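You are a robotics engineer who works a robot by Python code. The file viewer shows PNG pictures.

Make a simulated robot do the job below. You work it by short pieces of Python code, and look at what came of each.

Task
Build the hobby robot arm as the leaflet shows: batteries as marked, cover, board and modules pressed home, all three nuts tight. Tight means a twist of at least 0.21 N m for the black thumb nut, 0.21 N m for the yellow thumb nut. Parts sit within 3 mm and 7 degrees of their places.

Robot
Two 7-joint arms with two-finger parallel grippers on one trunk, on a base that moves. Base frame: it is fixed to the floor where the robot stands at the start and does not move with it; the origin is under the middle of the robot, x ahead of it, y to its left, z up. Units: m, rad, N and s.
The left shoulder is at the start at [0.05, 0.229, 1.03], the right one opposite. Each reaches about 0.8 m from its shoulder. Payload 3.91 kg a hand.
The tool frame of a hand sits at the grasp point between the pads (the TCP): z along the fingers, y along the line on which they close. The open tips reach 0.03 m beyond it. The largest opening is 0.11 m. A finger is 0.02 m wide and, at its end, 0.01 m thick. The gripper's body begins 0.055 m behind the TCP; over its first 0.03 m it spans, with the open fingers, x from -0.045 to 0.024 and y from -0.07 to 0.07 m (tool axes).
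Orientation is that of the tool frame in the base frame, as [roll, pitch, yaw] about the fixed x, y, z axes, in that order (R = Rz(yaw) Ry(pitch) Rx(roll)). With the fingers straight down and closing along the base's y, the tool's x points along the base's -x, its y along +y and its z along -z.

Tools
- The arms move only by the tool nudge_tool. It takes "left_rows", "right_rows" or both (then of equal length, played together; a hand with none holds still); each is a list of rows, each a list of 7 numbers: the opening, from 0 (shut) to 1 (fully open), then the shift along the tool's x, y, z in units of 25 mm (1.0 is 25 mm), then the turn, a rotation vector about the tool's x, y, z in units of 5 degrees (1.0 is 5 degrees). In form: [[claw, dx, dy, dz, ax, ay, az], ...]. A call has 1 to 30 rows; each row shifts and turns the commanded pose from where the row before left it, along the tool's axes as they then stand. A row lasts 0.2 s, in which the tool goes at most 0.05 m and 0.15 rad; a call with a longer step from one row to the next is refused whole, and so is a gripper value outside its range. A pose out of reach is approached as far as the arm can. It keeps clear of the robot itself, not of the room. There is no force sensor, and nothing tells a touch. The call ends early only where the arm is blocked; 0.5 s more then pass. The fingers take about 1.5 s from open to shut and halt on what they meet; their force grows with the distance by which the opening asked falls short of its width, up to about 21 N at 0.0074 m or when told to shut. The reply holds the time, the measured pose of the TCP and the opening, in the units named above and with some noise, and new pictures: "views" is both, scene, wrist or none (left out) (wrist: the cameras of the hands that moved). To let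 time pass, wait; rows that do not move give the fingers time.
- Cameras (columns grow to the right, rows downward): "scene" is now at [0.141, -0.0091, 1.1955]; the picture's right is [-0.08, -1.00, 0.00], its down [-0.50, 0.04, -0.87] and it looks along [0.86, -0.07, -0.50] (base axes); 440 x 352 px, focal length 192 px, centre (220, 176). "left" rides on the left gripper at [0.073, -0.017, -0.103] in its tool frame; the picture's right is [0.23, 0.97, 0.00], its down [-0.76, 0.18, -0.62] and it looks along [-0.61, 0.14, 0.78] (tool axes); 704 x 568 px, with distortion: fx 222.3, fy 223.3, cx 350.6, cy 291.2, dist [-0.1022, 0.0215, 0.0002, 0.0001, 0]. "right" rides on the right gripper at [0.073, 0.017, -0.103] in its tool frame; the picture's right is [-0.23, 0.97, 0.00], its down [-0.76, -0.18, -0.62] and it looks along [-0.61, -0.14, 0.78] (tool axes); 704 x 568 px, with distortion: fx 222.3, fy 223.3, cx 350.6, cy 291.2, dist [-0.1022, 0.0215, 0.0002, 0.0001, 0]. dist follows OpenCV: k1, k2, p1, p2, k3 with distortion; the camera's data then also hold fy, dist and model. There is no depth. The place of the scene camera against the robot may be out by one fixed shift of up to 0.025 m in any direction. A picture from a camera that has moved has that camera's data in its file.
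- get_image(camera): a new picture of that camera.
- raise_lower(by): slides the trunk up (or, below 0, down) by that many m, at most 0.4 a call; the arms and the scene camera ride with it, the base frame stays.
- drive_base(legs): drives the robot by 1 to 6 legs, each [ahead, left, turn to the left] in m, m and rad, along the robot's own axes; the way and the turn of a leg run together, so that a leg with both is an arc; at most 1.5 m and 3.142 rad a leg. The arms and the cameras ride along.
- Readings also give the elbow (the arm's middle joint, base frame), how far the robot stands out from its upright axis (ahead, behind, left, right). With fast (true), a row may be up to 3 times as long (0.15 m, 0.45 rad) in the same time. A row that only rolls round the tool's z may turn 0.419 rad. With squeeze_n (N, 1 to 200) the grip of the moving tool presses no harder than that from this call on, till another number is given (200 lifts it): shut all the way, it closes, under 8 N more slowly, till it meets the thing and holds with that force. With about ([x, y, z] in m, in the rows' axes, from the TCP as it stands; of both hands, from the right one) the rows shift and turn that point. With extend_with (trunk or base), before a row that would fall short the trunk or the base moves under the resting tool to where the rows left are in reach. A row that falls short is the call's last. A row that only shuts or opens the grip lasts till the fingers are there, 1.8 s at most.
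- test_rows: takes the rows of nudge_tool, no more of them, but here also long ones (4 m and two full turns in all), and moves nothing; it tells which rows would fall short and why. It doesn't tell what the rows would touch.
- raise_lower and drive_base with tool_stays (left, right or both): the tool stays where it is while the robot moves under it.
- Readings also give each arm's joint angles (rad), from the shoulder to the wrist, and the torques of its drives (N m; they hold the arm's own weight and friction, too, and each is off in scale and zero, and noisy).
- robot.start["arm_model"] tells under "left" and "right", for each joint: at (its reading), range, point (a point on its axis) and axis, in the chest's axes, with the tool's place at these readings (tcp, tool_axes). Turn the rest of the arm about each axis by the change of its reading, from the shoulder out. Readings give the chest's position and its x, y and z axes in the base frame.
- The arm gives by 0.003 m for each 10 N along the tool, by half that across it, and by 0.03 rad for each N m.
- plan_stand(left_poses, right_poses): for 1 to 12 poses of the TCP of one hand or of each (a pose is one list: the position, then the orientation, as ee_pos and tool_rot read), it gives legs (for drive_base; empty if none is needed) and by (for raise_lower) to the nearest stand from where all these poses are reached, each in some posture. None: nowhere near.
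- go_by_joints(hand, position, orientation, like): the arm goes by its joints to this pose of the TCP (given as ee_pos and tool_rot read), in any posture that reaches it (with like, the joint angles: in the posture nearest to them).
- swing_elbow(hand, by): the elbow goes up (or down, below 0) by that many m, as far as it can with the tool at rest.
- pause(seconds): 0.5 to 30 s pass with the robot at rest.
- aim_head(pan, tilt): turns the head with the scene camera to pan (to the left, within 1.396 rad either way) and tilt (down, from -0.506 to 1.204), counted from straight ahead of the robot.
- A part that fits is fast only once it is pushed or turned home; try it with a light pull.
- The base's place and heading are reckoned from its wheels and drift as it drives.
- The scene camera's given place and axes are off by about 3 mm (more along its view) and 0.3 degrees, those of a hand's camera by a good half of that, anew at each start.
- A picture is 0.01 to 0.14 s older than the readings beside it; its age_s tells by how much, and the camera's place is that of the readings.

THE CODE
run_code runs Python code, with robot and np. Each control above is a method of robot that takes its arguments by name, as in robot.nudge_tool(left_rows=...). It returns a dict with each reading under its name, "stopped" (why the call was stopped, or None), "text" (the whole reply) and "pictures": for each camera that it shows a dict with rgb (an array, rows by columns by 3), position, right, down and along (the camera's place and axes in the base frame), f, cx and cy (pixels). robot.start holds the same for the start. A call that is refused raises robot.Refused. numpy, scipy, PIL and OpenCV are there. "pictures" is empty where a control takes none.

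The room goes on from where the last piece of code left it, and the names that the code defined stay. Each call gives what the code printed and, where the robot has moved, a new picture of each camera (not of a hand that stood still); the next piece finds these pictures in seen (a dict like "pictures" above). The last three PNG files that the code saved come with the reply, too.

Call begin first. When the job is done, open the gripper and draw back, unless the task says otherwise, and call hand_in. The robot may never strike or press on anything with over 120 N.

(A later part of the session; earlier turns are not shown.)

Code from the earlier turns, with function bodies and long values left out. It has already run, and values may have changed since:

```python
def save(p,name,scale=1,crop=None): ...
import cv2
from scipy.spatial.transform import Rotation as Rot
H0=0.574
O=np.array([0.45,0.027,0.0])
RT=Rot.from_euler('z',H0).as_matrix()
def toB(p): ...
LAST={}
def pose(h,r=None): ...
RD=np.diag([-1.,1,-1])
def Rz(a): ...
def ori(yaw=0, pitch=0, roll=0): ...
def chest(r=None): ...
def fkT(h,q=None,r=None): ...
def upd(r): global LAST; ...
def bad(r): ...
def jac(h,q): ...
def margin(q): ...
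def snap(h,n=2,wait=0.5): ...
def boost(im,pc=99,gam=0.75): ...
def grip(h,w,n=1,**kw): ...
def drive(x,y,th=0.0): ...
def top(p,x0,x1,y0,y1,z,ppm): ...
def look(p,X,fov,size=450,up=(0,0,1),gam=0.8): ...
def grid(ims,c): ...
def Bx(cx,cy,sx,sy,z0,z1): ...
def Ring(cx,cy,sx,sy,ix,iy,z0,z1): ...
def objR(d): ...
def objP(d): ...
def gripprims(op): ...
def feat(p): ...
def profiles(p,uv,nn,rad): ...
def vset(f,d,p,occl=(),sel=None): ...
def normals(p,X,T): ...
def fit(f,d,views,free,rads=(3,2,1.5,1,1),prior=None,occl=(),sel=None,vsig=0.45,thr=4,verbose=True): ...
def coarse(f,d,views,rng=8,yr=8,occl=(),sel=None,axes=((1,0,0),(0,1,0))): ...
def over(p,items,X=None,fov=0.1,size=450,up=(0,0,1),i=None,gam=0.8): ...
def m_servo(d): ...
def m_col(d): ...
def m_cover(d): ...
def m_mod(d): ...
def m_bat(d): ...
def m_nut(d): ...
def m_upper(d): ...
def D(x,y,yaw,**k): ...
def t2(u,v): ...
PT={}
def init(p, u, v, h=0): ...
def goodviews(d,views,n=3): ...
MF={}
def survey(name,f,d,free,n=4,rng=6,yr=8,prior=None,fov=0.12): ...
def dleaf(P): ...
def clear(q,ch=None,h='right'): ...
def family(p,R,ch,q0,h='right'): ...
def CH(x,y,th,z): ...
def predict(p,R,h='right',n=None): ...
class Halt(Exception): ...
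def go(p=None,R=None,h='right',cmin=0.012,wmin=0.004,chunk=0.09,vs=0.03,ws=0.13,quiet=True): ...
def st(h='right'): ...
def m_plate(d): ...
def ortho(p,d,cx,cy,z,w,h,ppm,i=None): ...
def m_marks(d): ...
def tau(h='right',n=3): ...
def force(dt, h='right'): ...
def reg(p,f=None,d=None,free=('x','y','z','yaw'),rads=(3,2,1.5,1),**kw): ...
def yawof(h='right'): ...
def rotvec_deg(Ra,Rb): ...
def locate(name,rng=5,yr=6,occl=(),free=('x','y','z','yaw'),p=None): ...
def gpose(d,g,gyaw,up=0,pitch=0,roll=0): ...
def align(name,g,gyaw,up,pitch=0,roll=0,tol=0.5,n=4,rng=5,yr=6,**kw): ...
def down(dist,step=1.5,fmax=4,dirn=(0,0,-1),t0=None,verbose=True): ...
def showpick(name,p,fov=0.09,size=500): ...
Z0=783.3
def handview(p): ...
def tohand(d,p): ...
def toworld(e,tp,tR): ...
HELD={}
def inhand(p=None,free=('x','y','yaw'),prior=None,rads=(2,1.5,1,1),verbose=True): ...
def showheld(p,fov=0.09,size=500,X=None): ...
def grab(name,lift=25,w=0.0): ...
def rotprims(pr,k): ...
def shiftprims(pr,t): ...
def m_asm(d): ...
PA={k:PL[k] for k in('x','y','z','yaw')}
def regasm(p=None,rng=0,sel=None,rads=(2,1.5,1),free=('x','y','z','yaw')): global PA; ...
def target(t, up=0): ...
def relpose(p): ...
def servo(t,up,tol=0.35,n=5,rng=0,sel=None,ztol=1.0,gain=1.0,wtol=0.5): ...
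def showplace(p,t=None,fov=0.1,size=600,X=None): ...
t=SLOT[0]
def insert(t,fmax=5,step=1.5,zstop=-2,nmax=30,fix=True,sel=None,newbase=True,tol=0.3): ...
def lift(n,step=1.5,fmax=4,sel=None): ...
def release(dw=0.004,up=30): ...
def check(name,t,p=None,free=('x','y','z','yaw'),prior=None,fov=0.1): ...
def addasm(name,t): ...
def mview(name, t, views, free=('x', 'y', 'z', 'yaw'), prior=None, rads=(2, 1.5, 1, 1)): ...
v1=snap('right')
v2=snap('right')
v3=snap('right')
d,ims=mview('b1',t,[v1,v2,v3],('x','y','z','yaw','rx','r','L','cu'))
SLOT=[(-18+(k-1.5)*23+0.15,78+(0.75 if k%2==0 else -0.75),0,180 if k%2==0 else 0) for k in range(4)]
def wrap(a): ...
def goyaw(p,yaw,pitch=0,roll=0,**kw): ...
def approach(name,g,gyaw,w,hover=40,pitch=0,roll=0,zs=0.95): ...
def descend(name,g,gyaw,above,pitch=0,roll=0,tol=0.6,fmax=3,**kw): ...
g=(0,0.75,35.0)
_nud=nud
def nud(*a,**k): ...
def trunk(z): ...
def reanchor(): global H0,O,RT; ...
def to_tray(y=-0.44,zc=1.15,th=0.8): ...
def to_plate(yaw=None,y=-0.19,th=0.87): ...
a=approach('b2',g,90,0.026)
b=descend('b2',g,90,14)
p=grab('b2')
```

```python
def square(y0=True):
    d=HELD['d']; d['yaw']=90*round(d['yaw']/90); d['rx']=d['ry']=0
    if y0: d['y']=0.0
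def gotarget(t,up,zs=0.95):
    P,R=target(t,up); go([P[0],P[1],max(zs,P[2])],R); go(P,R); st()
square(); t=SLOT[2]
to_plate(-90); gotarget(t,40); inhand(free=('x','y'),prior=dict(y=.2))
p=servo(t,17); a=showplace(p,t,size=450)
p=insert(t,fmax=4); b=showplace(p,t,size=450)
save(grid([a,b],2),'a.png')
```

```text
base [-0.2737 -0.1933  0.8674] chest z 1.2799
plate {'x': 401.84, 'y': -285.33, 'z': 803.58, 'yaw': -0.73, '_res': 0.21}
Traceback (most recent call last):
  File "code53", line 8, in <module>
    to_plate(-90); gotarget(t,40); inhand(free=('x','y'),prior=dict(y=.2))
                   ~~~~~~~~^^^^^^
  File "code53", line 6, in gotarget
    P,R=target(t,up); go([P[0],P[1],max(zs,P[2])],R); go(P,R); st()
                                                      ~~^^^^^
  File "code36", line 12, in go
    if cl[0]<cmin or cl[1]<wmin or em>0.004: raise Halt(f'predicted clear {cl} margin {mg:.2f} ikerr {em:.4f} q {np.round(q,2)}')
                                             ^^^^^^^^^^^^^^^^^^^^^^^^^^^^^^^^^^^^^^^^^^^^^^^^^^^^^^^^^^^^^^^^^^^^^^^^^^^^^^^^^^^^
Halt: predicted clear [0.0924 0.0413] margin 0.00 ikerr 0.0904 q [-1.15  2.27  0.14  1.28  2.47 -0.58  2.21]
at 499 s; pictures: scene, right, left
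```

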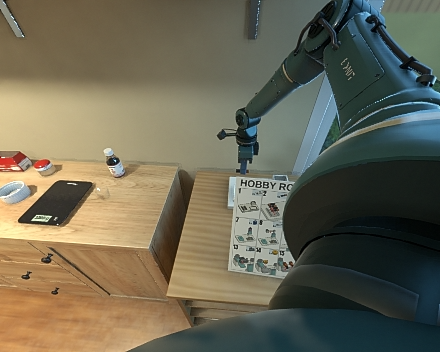

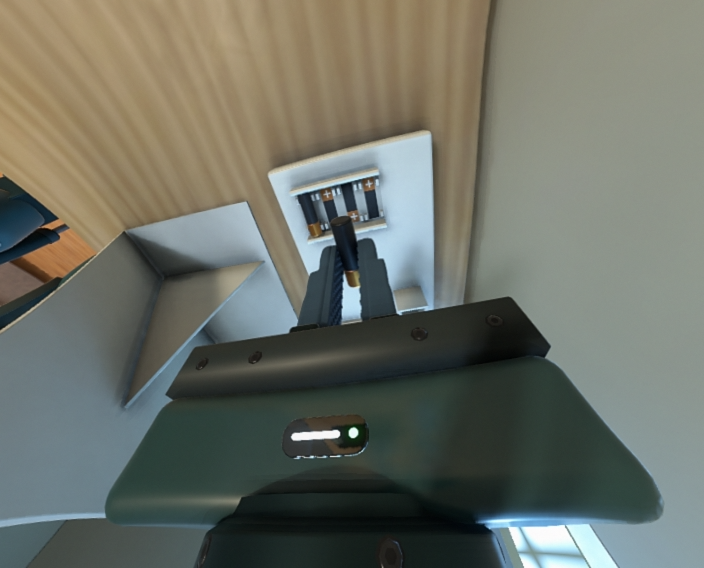

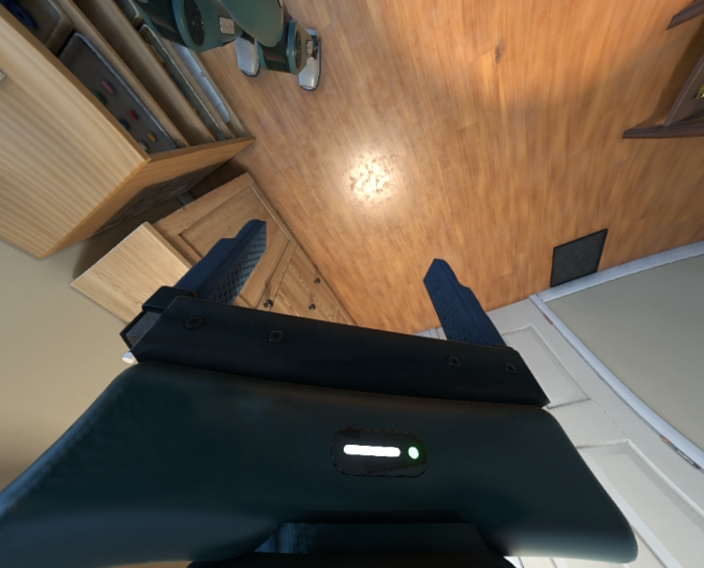

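```python
def ikq1(p,R,q1=1.0,ch=None,q0=None):
    c,C=ch or chest(); pc=C.T@(np.array(p)-c); Rc=C.T@R
    yaw=np.degrees(np.arctan2(-R[0,1],R[1,1]))
    q=np.array([q1,1.6,-1.3,1.5,1.6,-1.1,0.7-np.radians(yaw)] if q0 is None else q0,float); q[0]=q1
    for k in range(50):
        P,Rk,J,_=jac('right',q); e=np.r_[pc-P,Rot.from_matrix(Rc@Rk.T).as_rotvec()*.3]; J=(J*np.r_[1,1,1,.3,.3,.3][:,None])[:,1:]
        dq=np.linalg.solve(J.T@J+1e-5*np.eye(6),J.T@e); q[1:]+=dq*min(1,.3/np.abs(dq).max())
    return q,np.linalg.norm(e)
def repose(p=None,R=None,q1=1.0,zmin=0.93,verbose=True):
    p0,R0=pose('right'); p=p0 if p is None else np.array(p,float); R=R0 if R is None else R
    qa=np.array(LAST['right_joint angles']); qb,e=ikq1(p,R,q1)
    if e>1e-3 or margin(qb)<0.05: raise Halt(f'repose ik {e} {qb}')
    qs=np.linspace(qa,qb,25); cl=np.min([clear(q) for q in qs],0); Ps=np.array([fkT('right',q)[0] for q in qs])
    dev=np.linalg.norm(Ps-np.linspace(Ps[0],Ps[-1],25),axis=1).max()
    if verbose: print('repose',np.round(qa,2),'->',np.round(qb,2),'clr',cl,'dev',round(dev,3),'zmin',round(Ps[:,2].min(),3))
    if cl[0]<0.03 or cl[1]<0.02 or Ps[:,2].min()<zmin: raise Halt('repose path')
    upd(robot.go_by_joints(hand='right',position=list(map(float,toB(p))),orientation=list(map(float,Rot.from_matrix(RT@R).as_euler('xyz'))),like=list(map(float,qb))))
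go([0.38,-0.33,1.08]); st()
repose(); st()
```

```text
p [ 378.3 -331.6 1080.4] yaw -90.7 q [-0.14  2.2  -0.63  1.66  2.33 -0.88  2.09] clr [0.083 0.092] open 0.0126
repose [-0.14  2.2  -0.63  1.66  2.33 -0.88  2.09] -> [ 1.    1.78 -1.14  1.65  1.67 -1.43  2.35] clr [0.0733 0.0915] dev 0.034 zmin 1.075
p [ 377.9 -331.3 1080.8] yaw -91.0 q [ 0.94  1.78 -1.1   1.66  1.68 -1.41  2.36] clr [0.083 0.091] open 0.0126
at 503 s; pictures: scene, right
```

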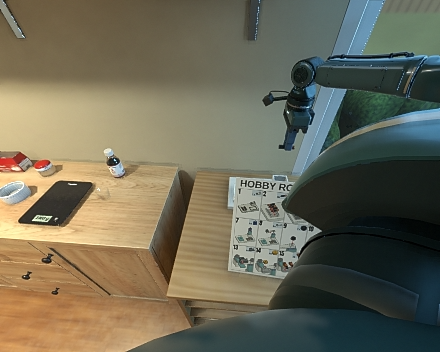

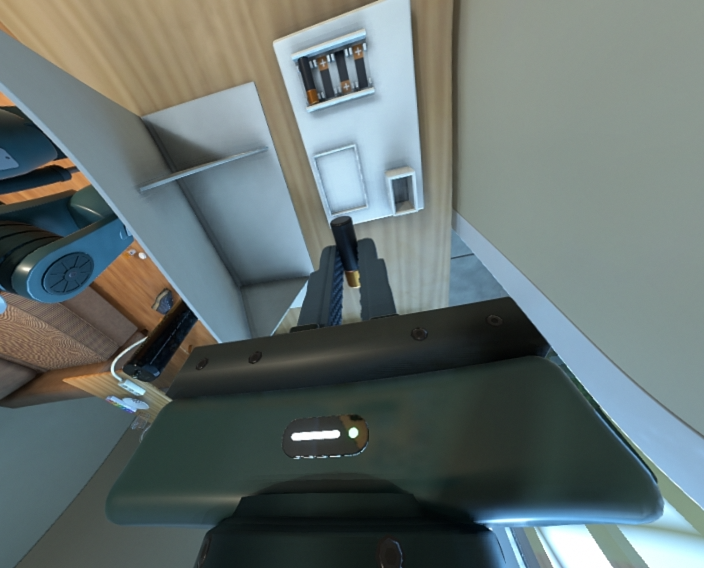

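```python
def to_tray(y=-0.44,zc=1.15,th=0.8,q1=1.1):
    p,R=pose('right')
    if p[2]<0.95: go([p[0],p[1],0.96],R)
    go([0.39,-0.38,1.07],R); drive(-0.275,y,th); go([0.35,-0.76,1.13],ori(0.5*yawof())); repose(q1=q1,verbose=False); trunk(zc); st()
def to_plate(yaw=None,y=-0.19,th=0.87,q1=1.0):
    p,R=pose('right'); go([p[0],p[1],max(p[2],0.95)],R)
    yaw=yawof() if yaw is None else yaw
    goyaw([0.36,-0.75,1.0],(yaw+yawof())/2); trunk(1.28); goyaw([0.385,-0.63,1.08],yaw); drive(-0.275,y,th)
    repose([0.385,-0.33,1.08],ori(yaw),q1=q1,verbose=False)
    go([0.39,-0.28,1.0]); regasm(rng=10); print('plate',{k:round(PA[k],2) for k in('x','y','z','yaw','_res')}); reanchor()
gotarget(t,40); inhand(free=('x','y'),prior=dict(y=.2))
p=servo(t,17); a=showplace(p,t,size=450)
p=insert(t,fmax=4); b=showplace(p,t,size=450)
save(grid([a,b],2),'a.png')
```

```text
p [ 400.  -202.7  879.2] yaw -89.9 q [ 0.8   1.2  -1.21  1.26  1.42 -1.14  2.48] clr [0.069 0.071] open 0.0126
x=-0.99(0.16) y=-0.03(0.11) n 78 res 0.32
rel [ -6.67  78.87  16.17 179.93  -0.2    0.06] err [ 0.32 -0.12  0.83] it 1 res 0.24 n 740
z13.0(-0.2,-0.0)F-0.1 z11.9(-0.2,-0.2)F0.2 z9.8(-0.2,-0.2)F0.1 z8.6(-0.2,-0.2)F0.1 z7.2(-0.1,-0.3)F0.1 z6.0(-0.2,-0.3)F-0.0 z3.9(-0.1,-0.2)F-0.2 z3.0(-0.0,-0.2)F1.1 z1.7(-0.1,-0.3)F0.1 z0.6(-0.1,-0.3)F-0.2 z-0.3(-0.1,-0.2)F2.1 z-0.3(-0.0,-0.2)F6.6
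F [ 0.8  0.7 -6.6] M [-0.06  0.03 -0.02] rel [ -6.38  78.56  -0.33 179.92  -0.09   0.  ] open 0.0126
at 528 s; pictures: scene, right, a.png
```

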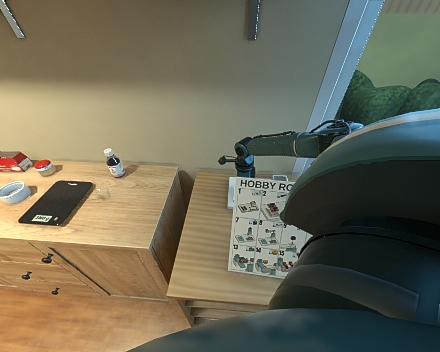

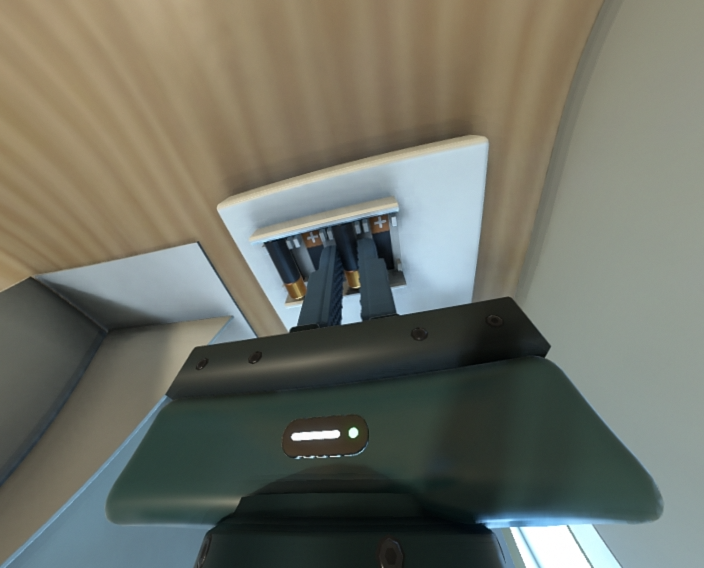

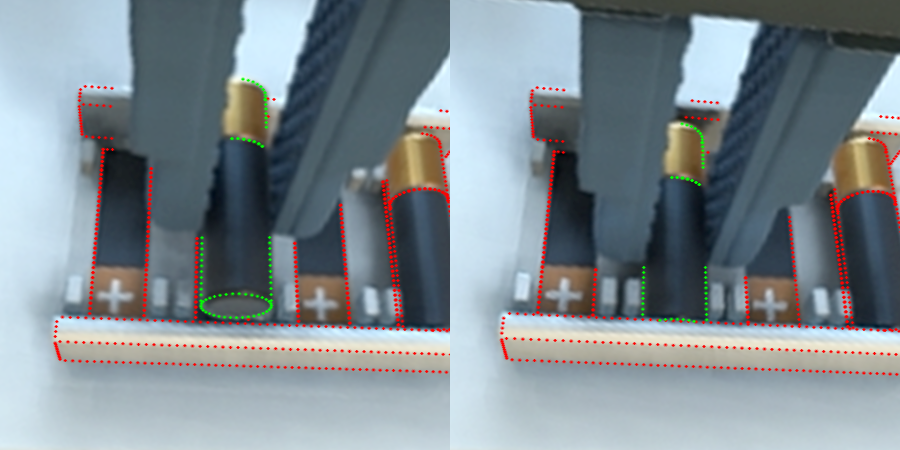

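```python
nud((0,0,1.5)); release(); addasm('b2',t)
go([0.39,-0.25,0.96],ori(-60))
to_tray(th=0.6)
g=(0,0.75,35.0)
a=approach('b3',g,90,0.021,hover=60); save(a,'a.png')
p=PT['b3']['_p']
for k in('sblue','cover','col'):
    PT[k]['h']=90 if k=='col' else PT[k]['h']
    d,_=locate(k,6,2,p=p); print(k,np.round([d['x'],d['y'],d['yaw'],d['_res'],d['_n']],2))
```

```text
base [-0.2696 -0.4364  0.6031] chest z 1.2768
p [ 350.6 -757.8 1006.9] yaw -37.7 q [ 1.07  1.69 -1.    1.47  1.62 -1.64  1.06] clr [0.118 0.111] open 0.0168
p [ 141.8 -991.6  883.2] yaw -84.8 q [ 1.25  2.29 -1.85  1.52  1.84 -1.08  1.21] clr [0.252 0.323] open 0.0207
b3 at [ 141.  -989.3  783.3  185.3] left err [-0.6  2.1 -4.5] [ 0.1 -0.1  0.1] res 0.24 n 164 it 0
sblue [  97.45 -988.72  -77.22    0.22  325.  ]
cover [ 226.08 -972.66  -31.59    0.26  436.  ]
col [  75.11 -903.06  -59.56    0.14  354.  ]
at 548 s; pictures: scene, right, left, a.png
```

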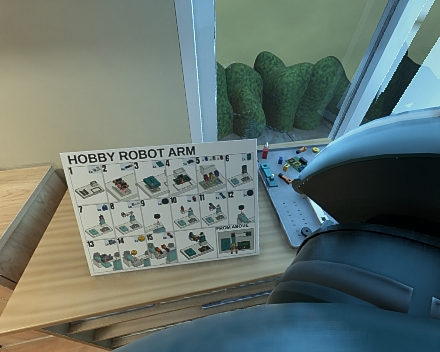

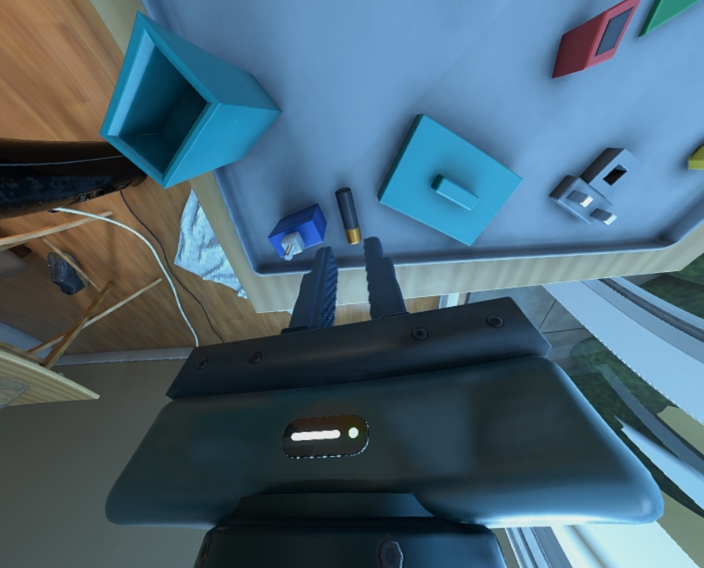

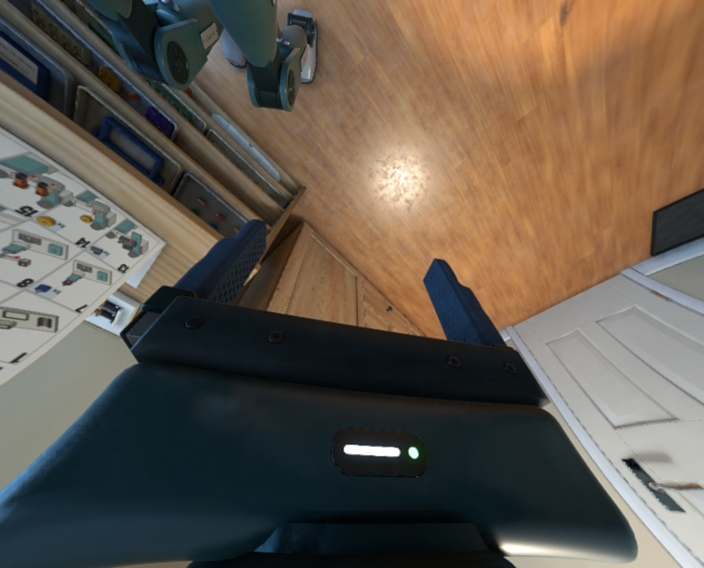

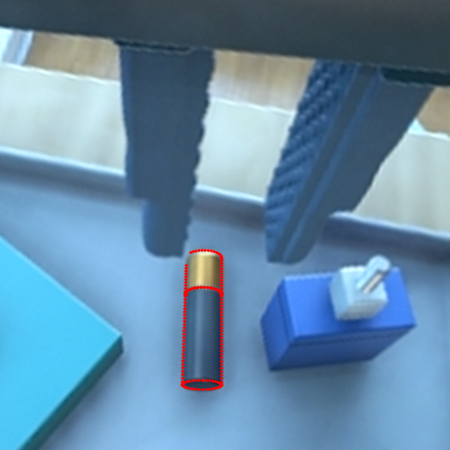

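```python
def boxpts(lo,hi,s=2.5):
    ax=[np.linspace(a,b,max(2,int((b-a)/s)+1)) for a,b in zip(lo,hi)]; G=np.stack(np.meshgrid(*ax,indexing='ij'),-1).reshape(-1,3)
    return G[np.any((np.abs(G-lo)<1e-6)|(np.abs(G-hi)<1e-6),1)]
def grippts(w):
    w=w*500; o=[]
    for s in(1,-1):
        for t,z0,z1 in((10,0,30),(15.5,-55,0)):
            y=sorted((s*w,s*(w+t))); o.append(boxpts(np.array([-10,y[0],z0]),np.array([10,y[1],z1])))
    o.append(boxpts(np.array([-45,-70,-85]),np.array([24,70,-55]),5)); o.append(boxpts(np.array([60,-5,-135]),np.array([105,42,-88]),6))
    return np.vstack(o)
def sdf(P,prims):
    o=np.full(len(P),1e9)
    for b in prims:
        if b[0]=='b': q=np.abs(P-(b[1]+b[2])/2)-(b[2]-b[1])/2
        elif b[6]: continue
        else:
            _,c,ax,r,a0,a1,_=b; k=[i for i in range(3) if i!=ax]; q=np.c_[np.linalg.norm((P-c)[:,k],axis=1)-r,np.abs(P[:,ax]-c[ax]-(a0+a1)/2)-(a1-a0)/2]
        o=np.minimum(o,np.linalg.norm(np.maximum(q,0),axis=1)+np.minimum(q.max(1),0))
    return o
GONE={'b1','b2'}
def gclear(P,R,w,ups=(0,5,10,20,40),items=None):
    G=P*1e3+grippts(w)@R.T; G=np.vstack([G+[0,0,u] for u in ups]); out={}
    items=items or {k:(MF[k],PT[k]) for k in PT if k not in GONE and k in MF}
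    for k,(f,d) in items.items():
        if np.linalg.norm(objP(d)[:2]-P[:2])<0.25:
            v=sdf((G-objP(d)*1e3)@objR(d),f(d)).min()
            if v<15: out[k]=round(float(v),1)
    out['floor']=round(float(G[:,2].min()-Z0),1); return out
d=PT['b3']
print(gclear(*gpose(d,g,90),0.02))
g=(-4.86,0.75,34.7); print(gclear(*gpose(d,g,90,0,0,-10),0.02))
grip('right',0.026); grip('right',0.02)
go(*gpose(d,g,90,45,0,-10))
b=descend('b3',g,90,30,roll=-10,tol=0.5); save(b,'a.png')
```

```text
{'cover': 7.7, 'sblue': -2.4, 'b3': 3.3, 'floor': 5.0}
{'cover': 5.4, 'sblue': 2.4, 'b3': 3.0, 'floor': 1.7}
b3 at [ 140.7 -989.4  783.3  185.2] left err [ 0.1 -0.2  0.2] [ 0.1 -0.1  0.1] res 0.14 n 122 it 1
down [(4, -0.2), (7, 0.7), (10, 0.4), (13, -0.3), (16, 1.1), (19, 0.6), (22, 0.9), (25, 1.8), (28, 1.8), (29, 2.3)] F [ 1.1 -0.7 -2.3]
b3 at [ 140.7 -989.1  783.3  185.3] left err [ 0.3 -0.5 -0.4] [ 0.1 -0.1  0.2] res 0.17 n 135 it 2
at 566 s; pictures: scene, right, a.png
```

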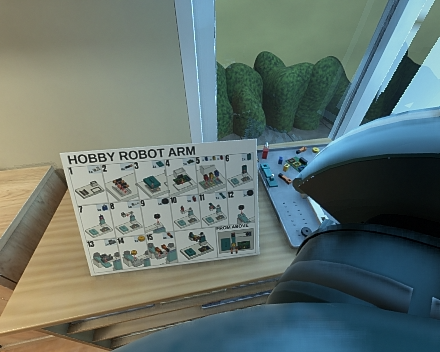

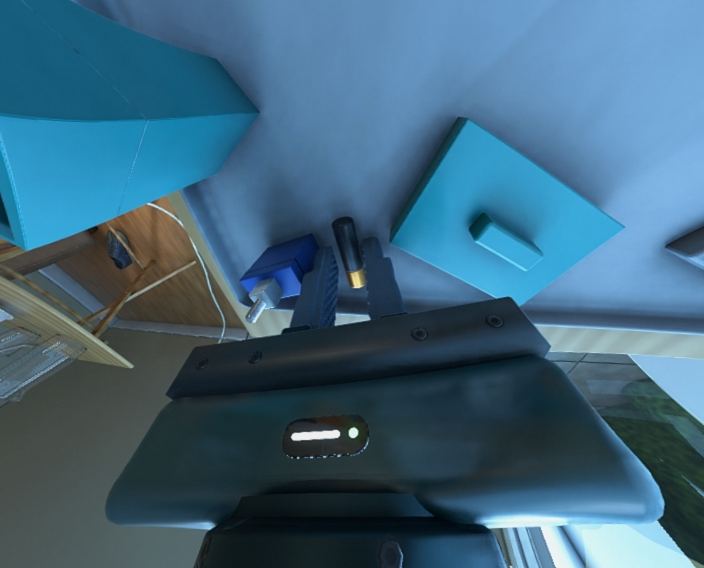

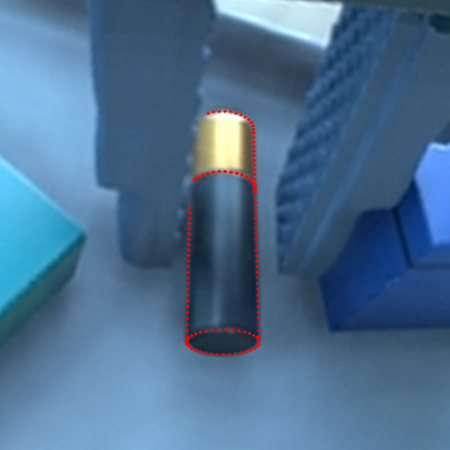

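```python
def batsquare():
    d=HELD['d']; c=objP(d)*1e3+objR(d)@[0,0,d['r']]; d['x'],d['y'],d['z']=c[0],0.0,c[2]-d['r']; square()
p=grab('b3',lift=45); GONE.add('b3'); batsquare(); inhand(free=('x','y'),prior=dict(y=.2)); print(HELD['d']['z'])
P0=pose('right')[0]; go([P0[0]+0.02,P0[1],0.96],ori(yawof()))
t=SLOT[3]
to_plate(90); gotarget(t,40); inhand(free=('x','y'),prior=dict(y=.2))
p=servo(t,17); a=showplace(p,t,size=450)
p=insert(t,fmax=2.0,step=1.2); b=showplace(p,t,size=450)
save(grid([a,b],2),'a.png')
```

```text
opening 0.0124 in hand {'x': -0.31, 'y': 2.28, 'z': -35.17, 'yaw': -86.5, 'rx': 0.47, 'ry': 10.11}
x=-0.20(0.18) y=2.41(0.14) yaw=-86.25(0.39) n 82 res 0.32
x=-0.37(0.16) y=0.00(0.10) n 78 res 0.21
-35.27167563124875
base [-0.2727 -0.1932  0.8744] chest z 1.2789
plate {'x': 409.78, 'y': -278.51, 'z': 803.39, 'yaw': -0.4, '_res': 0.3}
p [ 421.1 -202.1  879.7] yaw 89.4 q [ 0.84  1.13 -1.18  1.09  1.44 -1.18 -0.76] clr [0.066 0.049] open 0.0124
x=-1.16(0.15) y=0.09(0.10) n 86 res 0.26
rel [17.09 77.04 18.28 -0.05 -0.15  0.11] err [-0.43  0.22 -1.28] it 4 res 0.25 n 1082
z15.5(0.2,-0.0)F-0.7 z15.2(0.3,1.1)F-0.7 z13.6(0.4,-0.5)F-0.7 z12.1(-0.7,-0.4)F-0.6 z11.2(0.5,0.0)F-0.5 z10.3(0.5,-0.1)F-0.6 z8.8(-0.4,-0.1)F-0.5 z8.3(0.6,-0.4)F-1.1 z7.2(-0.2,-0.4)F-0.1 z5.5(-0.4,0.1)F1.0 z4.9(-0.0,-0.4)F0.9 z4.3(0.1,-0.4)F0.5 z2.6(0.1,-0.4)F0.5 z1.3(-0.1,0.0)F0.8 z1.2(-0.1,0.1)F3.5
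F [ 0.2  3.  -3.5] M [ 0.06 -0.14 -0.02] rel [16.53 77.32  1.17 -0.14 -0.11 -0.02] open 0.0124
at 618 s; pictures: scene, right, left, a.png
```

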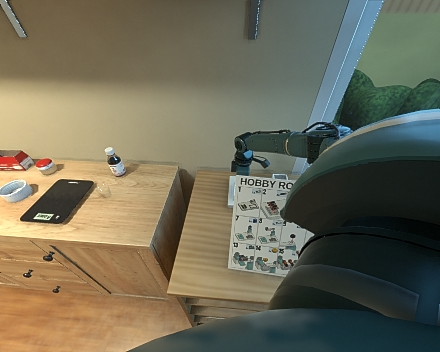

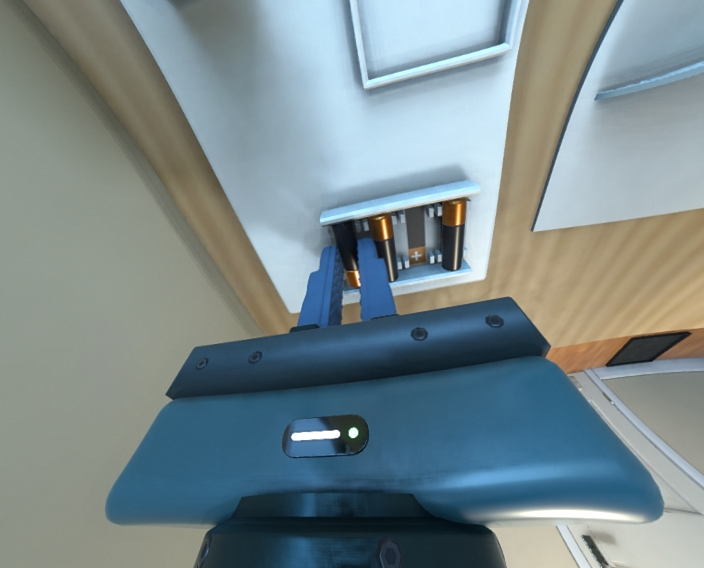

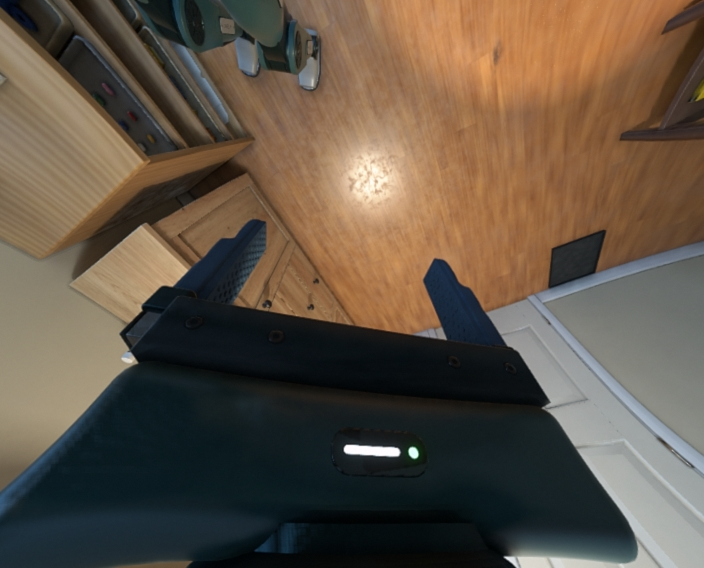

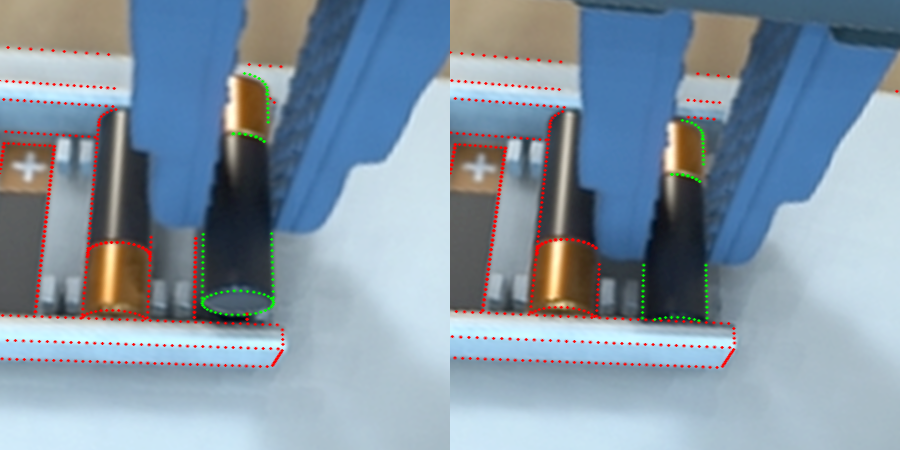

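```python
nud((0.3,0,5)); p=regasm(); print(relpose(p))
release(dw=0.0033)
nud((-20,30,10),vs=0.02); v1=snap('right')
go([0.41,-0.2,0.88],ori(0)); v2=snap('right')
d,ims=mview('b3',t,[v1,v2],('x','y','z','yaw','rx')); addasm('b3',t)
save(grid(ims,2),'a.png')
to_tray(th=0.8)
go([0.42,-0.71,0.93],ori(0)); V=[snap('right')]; st()
go([0.42,-0.72,0.92],ori(-70)); V.append(snap('right')); st()
go([0.40,-0.74,0.92],ori(60)); V.append(snap('right')); st()
save(grid([look(p,[0.44,-0.715,0.795],0.11,450) for p in V],3),'b.png')
```

```text
[16.3231 77.3119  3.7297 -0.1533 -0.0412 -0.2875]
x=16.43(0.21) y=77.31(0.29) z=0.37(0.60) yaw=-0.44(0.52) rx=-0.95(1.28) n 221 res 0.23
base [-0.2737 -0.4367  0.7982] chest z 1.2771999999999997
p [ 349.2 -758.3 1006.9] yaw -2.1 q [ 1.07  2.03 -1.21  1.52  1.79 -1.48  0.36] clr [0.136 0.144] open 0.0154
p [ 423.3 -711.5  927.7] yaw 0.2 q [ 1.01  1.7  -1.23  1.23  1.71 -1.4   0.32] clr [0.133 0.072] open 0.0154
p [ 417.2 -719.9  920.2] yaw -70.2 q [ 0.94  1.73 -1.22  1.25  1.75 -1.34  1.54] clr [0.15  0.043] open 0.0154
p [ 401.  -738.   919.2] yaw 60.0 q [ 0.99  1.8  -1.31  1.31  1.77 -1.32 -0.75] clr [0.16  0.057] open 0.0154
at 649 s; pictures: scene, right, left, a.png, b.png
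```

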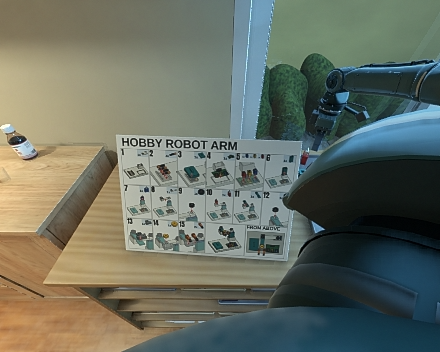

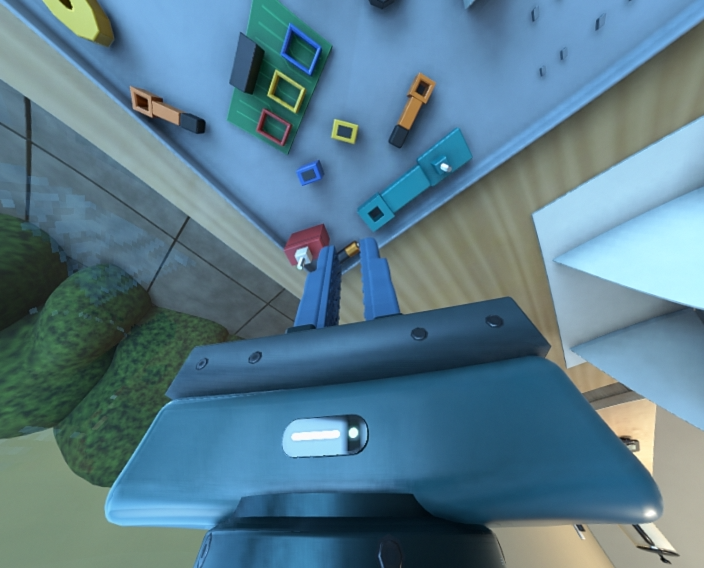

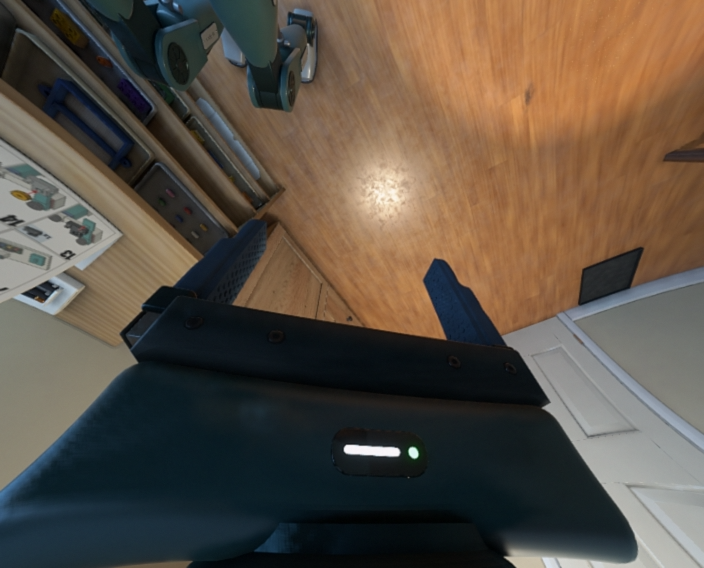

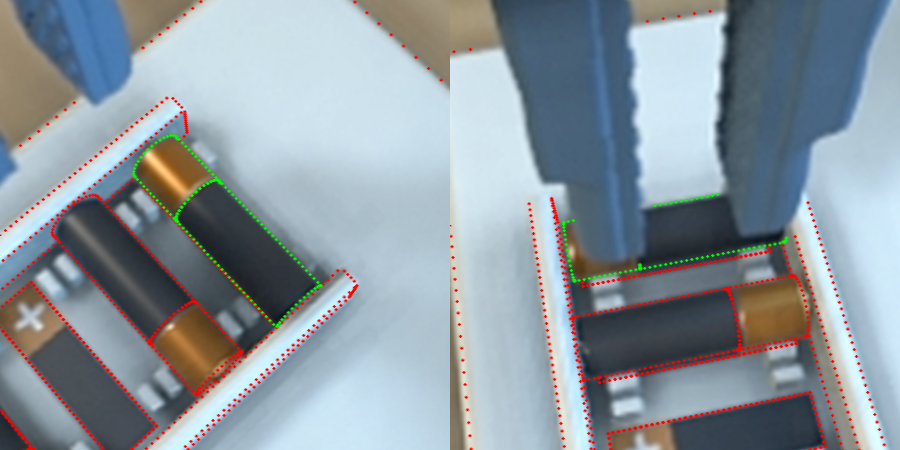

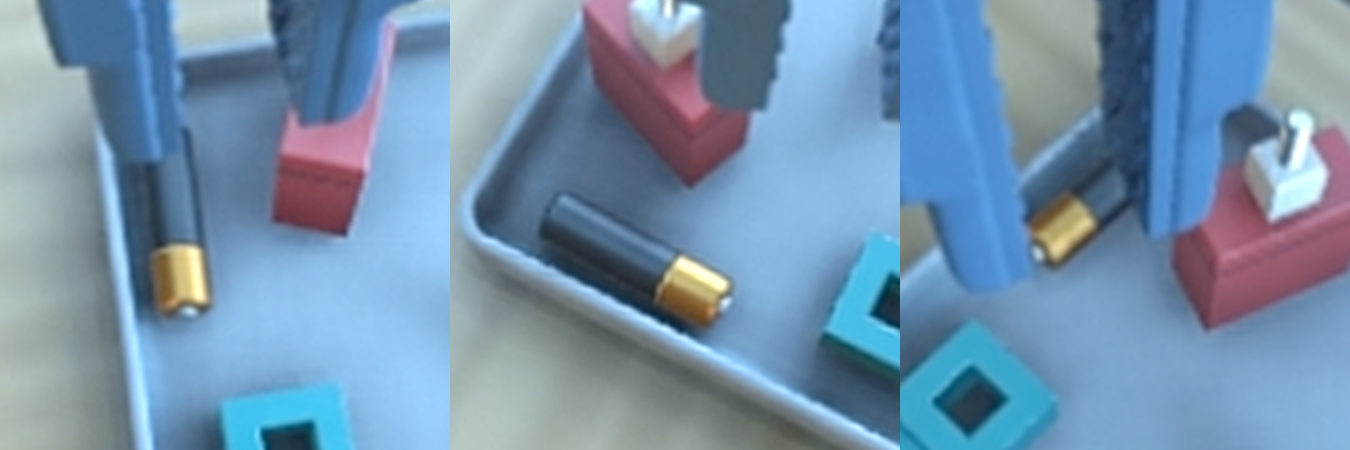

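```python
def m_rim(d): return [Bx(0,d['t']/2,260,d['t'],0,d['h'])]
PT['b4']['z']=Z0; d=coarse(m_bat,PT['b4'],V,6,4); PT['b4']=fit(m_bat,d,V,['x','y','yaw'])
S=dict(PT['sblue']); S.update(x=447,y=-741,z=Z0,yaw=75,st=12.5,h=41.5); MF['sred']=m_servo
d=coarse(m_servo,S,V,10,14); PT['sred']=fit(m_servo,d,V,['x','y','yaw','a','b','h','s','sh','st'],rads=(3,2,1.5,1,1))
r0=dict(x=350,y=-690,z=Z0,yaw=-2.5,t=3,h=14)
d=coarse(m_rim,r0,V,5,2,axes=((0,1,0),(0,0,0))); RIM=fit(m_rim,d,V,['y','yaw','t','h'],rads=(3,2,1.5,1))
print('rim inner face to battery centre',(objR(RIM).T@(objP(RIM)-objP(PT['b4'])))[1]*1e3)
save(grid([over(p,[(m_bat,PT['b4']),(m_servo,PT['sred']),(m_rim,RIM)],X=np.array([0.43,-0.715,0.795]),fov=0.11,size=450,i=i) for i,p in enumerate(V)],3),'a.png')
```

```text
x=446.10(0.29) y=-703.62(0.29) yaw=84.92(0.44) n 381 res 0.26
x=456.27(0.32) y=-745.46(0.28) yaw=64.06(0.32) a=19.41(0.18) b=39.30(0.26) h=41.12(0.43) s=11.78(0.21) sh=12.93(0.50) st=13.55(0.96) n 671 res 0.18
y=-684.64(0.30) yaw=-3.89(0.07) t=1.57(0.20) h=17.31(0.68) n 326 res 0.52
rim inner face to battery centre 12.40857451704129
at 649 s; pictures: a.png
```

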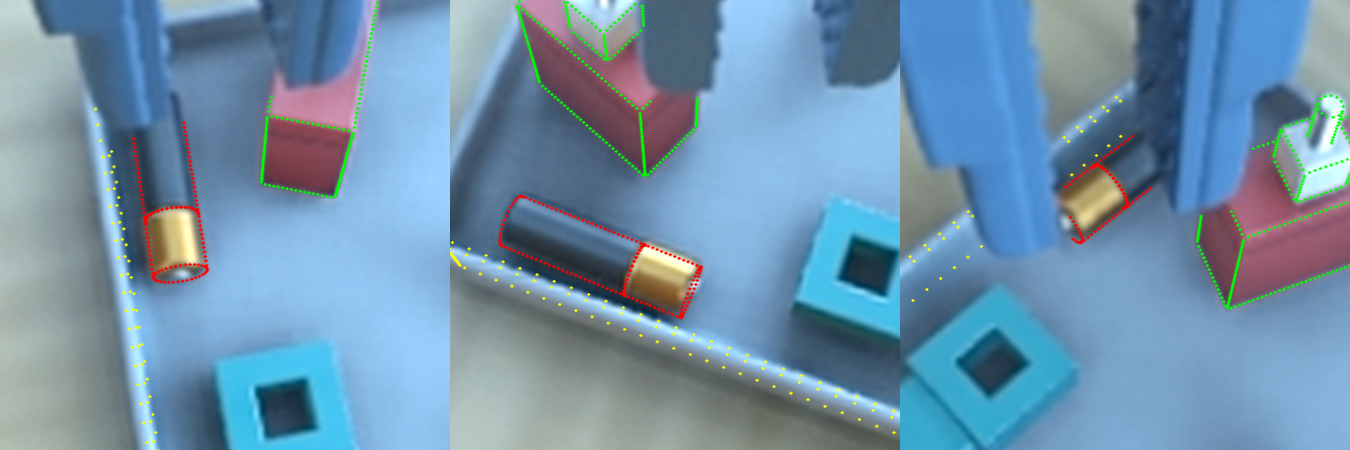

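```python
def m_tray(d): return Ring(0,0,d['a'],d['b'],d['a']-2*d['t'],d['b']-2*d['t'],0,d['h'])
grip('right',0.057)
g=(1.5,0.75,33.5); d=PT['b4']
goyaw([0.43,-0.71,0.92],-95); go(*gpose(d,g,180,50)); st()
d,p=align('b4',g,180,35,rng=3,yr=2,occl=[(m_rim,RIM)])
im=boost(top(p,0.40,0.51,-0.78,-0.66,(Z0+15)/1e3,6000)); 
for x in range(400,510,10): cv2.line(im,(0,int((510-x)*6)),(12,int((510-x)*6)),(255,0,0),1); cv2.putText(im,str(x),(14,int((510-x)*6)+4),0,0.4,(255,0,0))
for y in range(-780,-660,10): cv2.line(im,(int((-660-y)*6),0),(int((-660-y)*6),12),(255,0,0),1); cv2.putText(im,str(y),(int((-660-y)*6)-15,24),0,0.4,(255,0,0))
save(im,'a.png'); print(p['position'])
```

```text
p [ 444.  -701.7  867.7] yaw -94.9 q [ 0.83  1.56 -1.16  1.06  1.73 -1.28  1.93] clr [0.118 0.024] open 0.0569
b4 at [ 445.6 -700.7  783.3   84.4] left err [-0.6  1.3  0.6] [-0.   0.   0.5] res 0.19 n 91 it 3
[ 0.4703 -0.6297  0.9551]
at 660 s; pictures: scene, right, a.png
```

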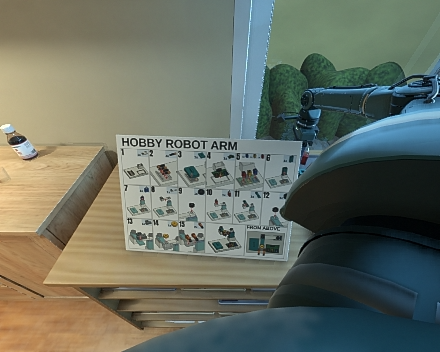

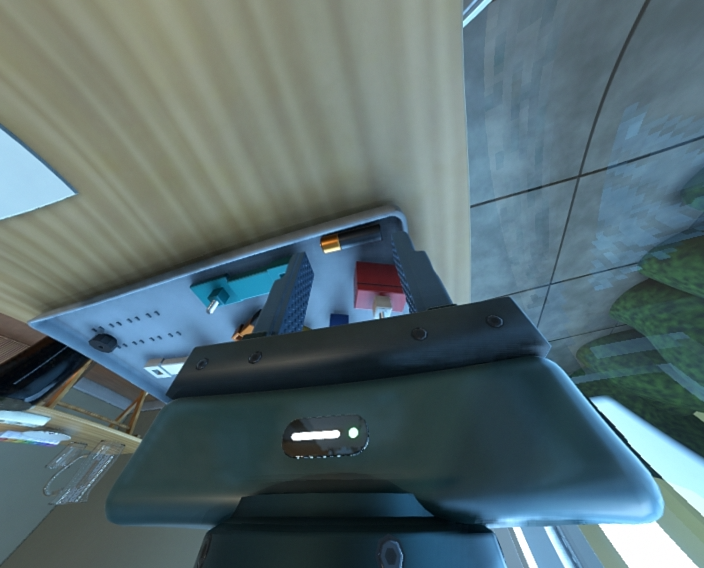

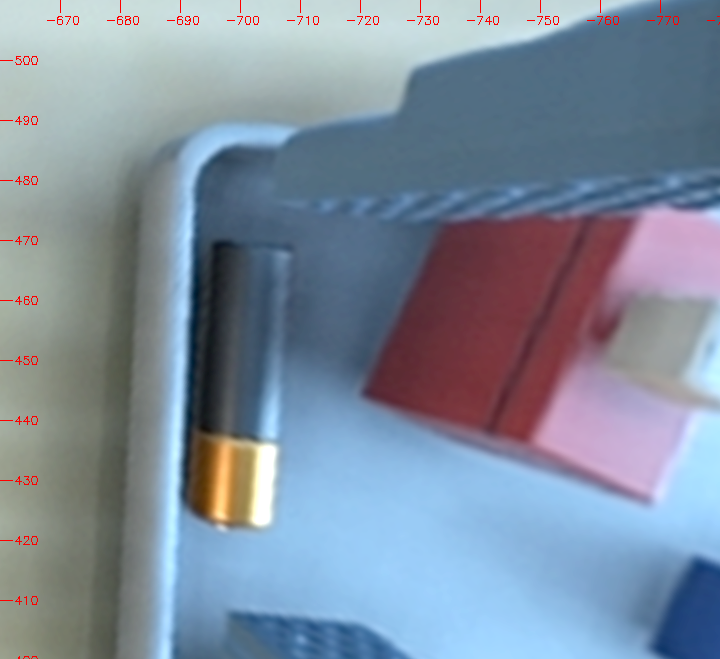

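```python
PT['b4'].update(x=446.0,y=-703.6,yaw=84.8); d=PT['b4']; g=(-2.5,0.75,33.5)
P,R=gpose(d,g,180,0); print(P)
def settle(P,R,n=3,tol=0.6):
    for i in range(n):
        p=snap('right',n=1); e=(P-p['tp'])*1e3; w=rotvec_deg(R,p['tR'])
        if np.abs(e).max()<tol and np.linalg.norm(w)<0.5: break
        nud(e*(1 if i==0 else .7),w)
    return e
grip('right',0.06); grip('right',0.055)
print(settle(P+[0,0,0.02],R))
done,F,t0=down(20,step=2,fmax=3)
p=snap('right'); print((P-p['tp'])*1e3)
save(showpick('b4',p,fov=0.1),'a.png')
```

```text
[ 0.445  -0.706   0.8168]
[-0.4605 -1.0247 -0.012 ]
down [(3, -0.4), (5, 0.2), (7, -0.2), (9, 0.1), (11, -0.5), (13, -0.5), (15, -0.3), (17, -0.2), (19, -1.4), (20, -1.5)] F [-2.2  0.   1.5]
[0.1875 1.2266 0.0726]
at 676 s; pictures: scene, right, a.png
```

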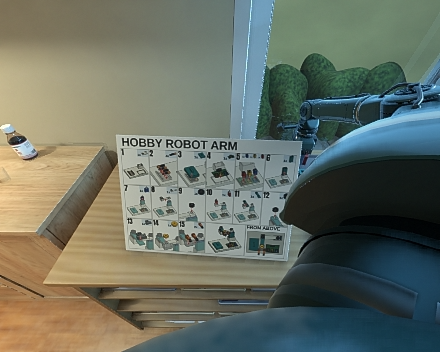

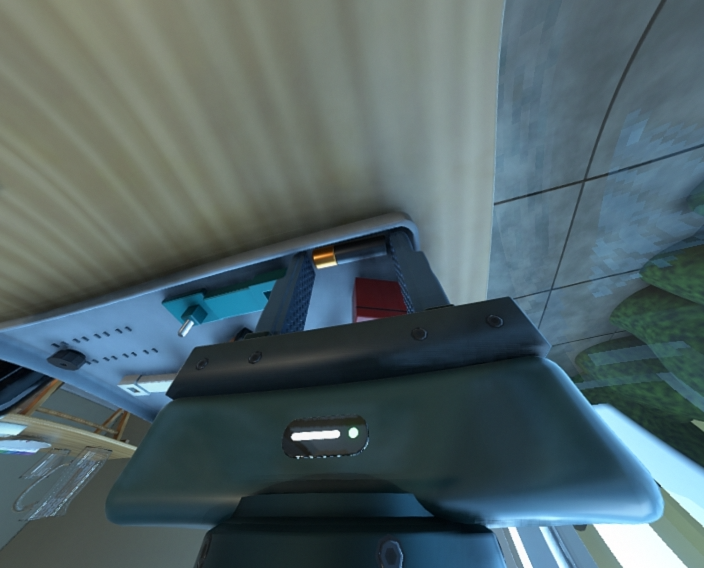

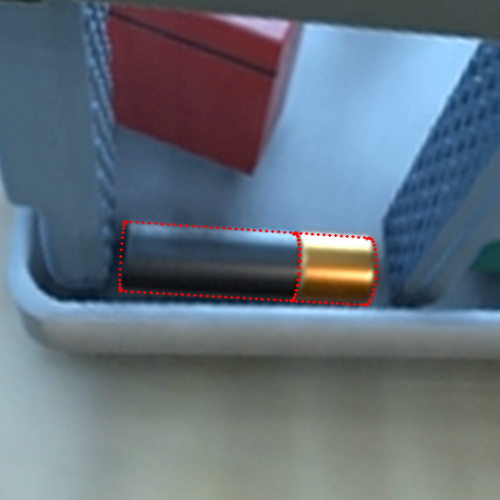

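```python
print(grip('right',0.0)); p=snap('right'); HELD['n']='b4'; HELD['d']=tohand(PT['b4'],p); nud((0,-2,15),vs=0.003); nud((0,0,75),vs=0.01); p=inhand()
print(LAST['right_opening'])
def putdown(x,y,yaw,w,zs=0.93,above=8,fmax=2.5):
    name=HELD['n']; e=HELD['d']; M=Rz(yaw)@objR(e).T; P=np.array([x,y,Z0])*1e-3-M@objP(e); R=M@RD
    print('clear',gclear(P,R,w,items={k:(MF[k],PT[k]) for k in PT if k not in GONE and k!=name}))
    go([P[0],P[1],max(zs,P[2]+0.06)],R); go(P+[0,0,0.03],R); settle(P+[0,0,above*1e-3],R,n=2,tol=1)
    done,F,t0=down(above+6,step=1,fmax=fmax); p=snap('right'); PT[name]=toworld(e,p['tp'],p['tR']); print('put at z',PT[name]['z']); PT[name].update(rx=0,ry=0,z=Z0)
    nud((0,0,0.8)); grip('right',w); HELD.clear(); upd(robot.pause(seconds=0.5)); nud((0,0,50),vs=0.008)
go([0.36,-0.73,0.94],ori(-50))
putdown(243,-728,180,0.056)
g=(0,0.75,35.0)
a=approach('b4',g,90,0.026,zs=0.88); b=descend('b4',g,90,14)
p=grab('b4'); GONE.add('b4'); batsquare(); save(grid([a,b,showheld(p,size=450)],3),'a.png')
```

```text
0.0487
x=-3.48(0.10) y=0.15(0.14) yaw=179.69(0.45) n 116 res 0.2
0.0487
clear {'floor': 3.5}
down [(2, -2.2), (3, 0.7), (4, 0.3), (5, 0.5), (6, 0.4), (7, -0.1), (8, 2.6)] F [ 0.5 -0.6 -2.6]
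put at z 783.9101527576449
p [ 243.9 -727.7  857.7] yaw -89.9 q [ 0.89  2.13 -1.62  1.96  1.7  -0.85  2.13] clr [0.068 0.226] open 0.0259
b4 at [ 244.7 -727.5  783.3  180.5] left err [ 0.9 -0.6  1. ] [-0.3  0.3  0.4] res 0.23 n 166 it 0
b4 at [ 245.  -728.   783.3  180.5] left err [-0.4  0.  -0.6] [ 0.2 -0.1 -0.1] res 0.23 n 171 it 2
down [(4, -0.4), (7, -0.3), (10, 0.9), (13, -0.0)] F [-0.2 -0.4  0. ]
b4 at [ 245.2 -728.1  783.3  180.4] left err [-0.   0.   0.5] [ 0.1  0.4 -0.3] res 0.23 n 168 it 2
opening 0.013 in hand {'x': -1.14, 'y': 0.13, 'z': -34.55, 'yaw': -90.36, 'rx': -0.14, 'ry': -0.41}
x=-1.08(0.16) y=-0.07(0.12) yaw=-89.96(0.39) n 83 res 0.18
at 722 s; pictures: scene, right, a.png
```

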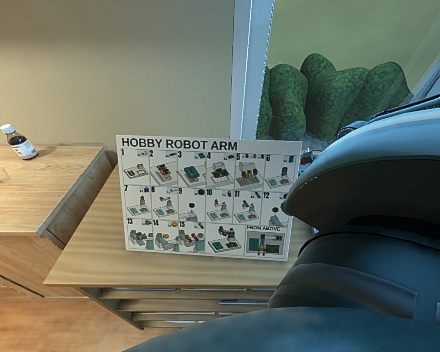

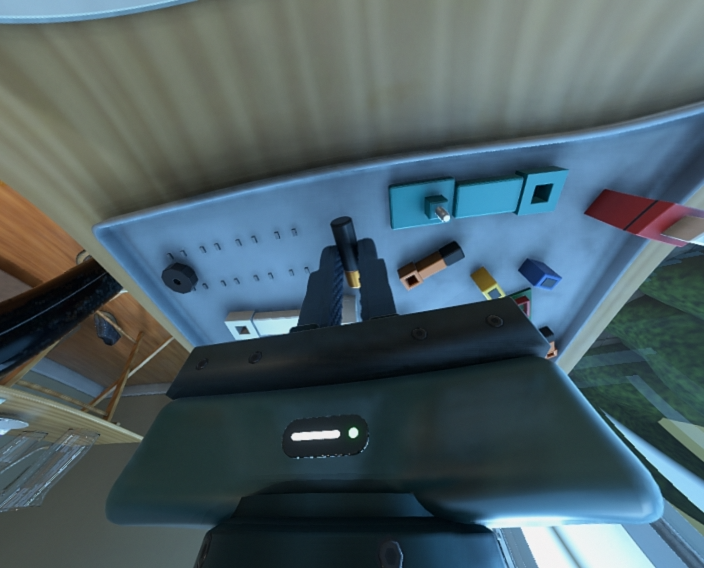

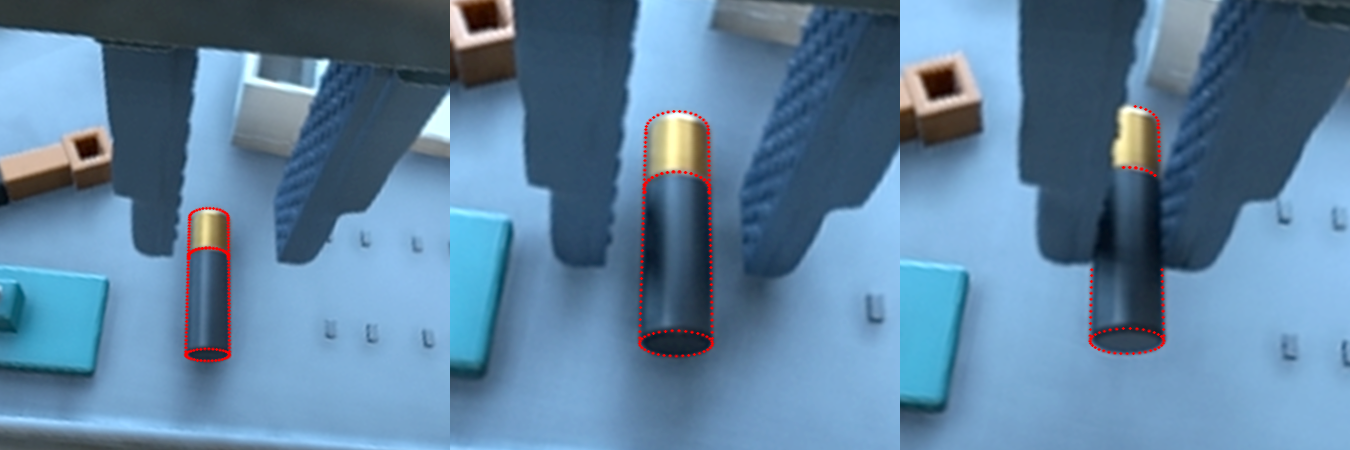

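```python
t=SLOT[1]
go([0.3,-0.76,0.93],ori(-60))
to_plate(90); gotarget(t,40); inhand(free=('x','y'),prior=dict(y=.2))
p=servo(t,17)
p=insert(t,fmax=2.0,step=1.2,zstop=5.5)
rp=relpose(p)
if rp[2]>8: raise Halt('stuck high')
if rp[2]<4: nud((0,0,4.5-rp[2]))
release(dw=0.0033)
nud((0,30,10),vs=0.02); v1=snap('right')
grip('right',0.08); go([0.40,-0.2,0.88],ori(0)); v2=snap('right')
d,ims=mview('b4',t,[v1,v2],('x','y','z','yaw','rx')); addasm('b4',t)
save(grid(ims,2),'a.png')
```

```text
base [-0.2722 -0.1956  0.8707] chest z 1.2789999999999997
plate {'x': 406.62, 'y': -281.79, 'z': 804.33, 'yaw': -0.73, '_res': 0.3}
p [ 377.7 -199.5  877.3] yaw 89.3 q [ 0.8   1.22 -1.23  1.35  1.4  -1.14 -0.56] clr [0.063 0.09 ] open 0.013
x=-1.45(0.16) y=-0.02(0.13) n 81 res 0.42
rel [-29.29  77.18  16.86  -0.16  -0.17  -0.01] err [-0.06  0.07  0.14] it 2 res 0.25 n 1018
z14.3(0.2,-0.1)F-0.6 z13.0(0.3,-0.5)F-0.1 z11.8(0.3,-0.3)F-0.3 z10.8(0.2,0.4)F-0.4 z9.8(0.3,-0.4)F-0.1 z8.6(-0.7,-0.3)F-0.1 z7.5(0.2,-0.3)F-0.3 z6.5(0.1,-0.2)F-0.2 z4.9(-0.2,0.2)F-0.8
F [-0.3 -1.2  0.8] M [ 0.1  -0.11  0.01] rel [-29.54  77.47   4.92  -0.19  -0.18   0.02] open 0.0123
x=-29.80(0.13) y=76.95(0.24) z=0.16(0.47) yaw=-0.24(0.37) rx=-0.83(1.17) n 292 res 0.17
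at 768 s; pictures: scene, right, left, a.png
```

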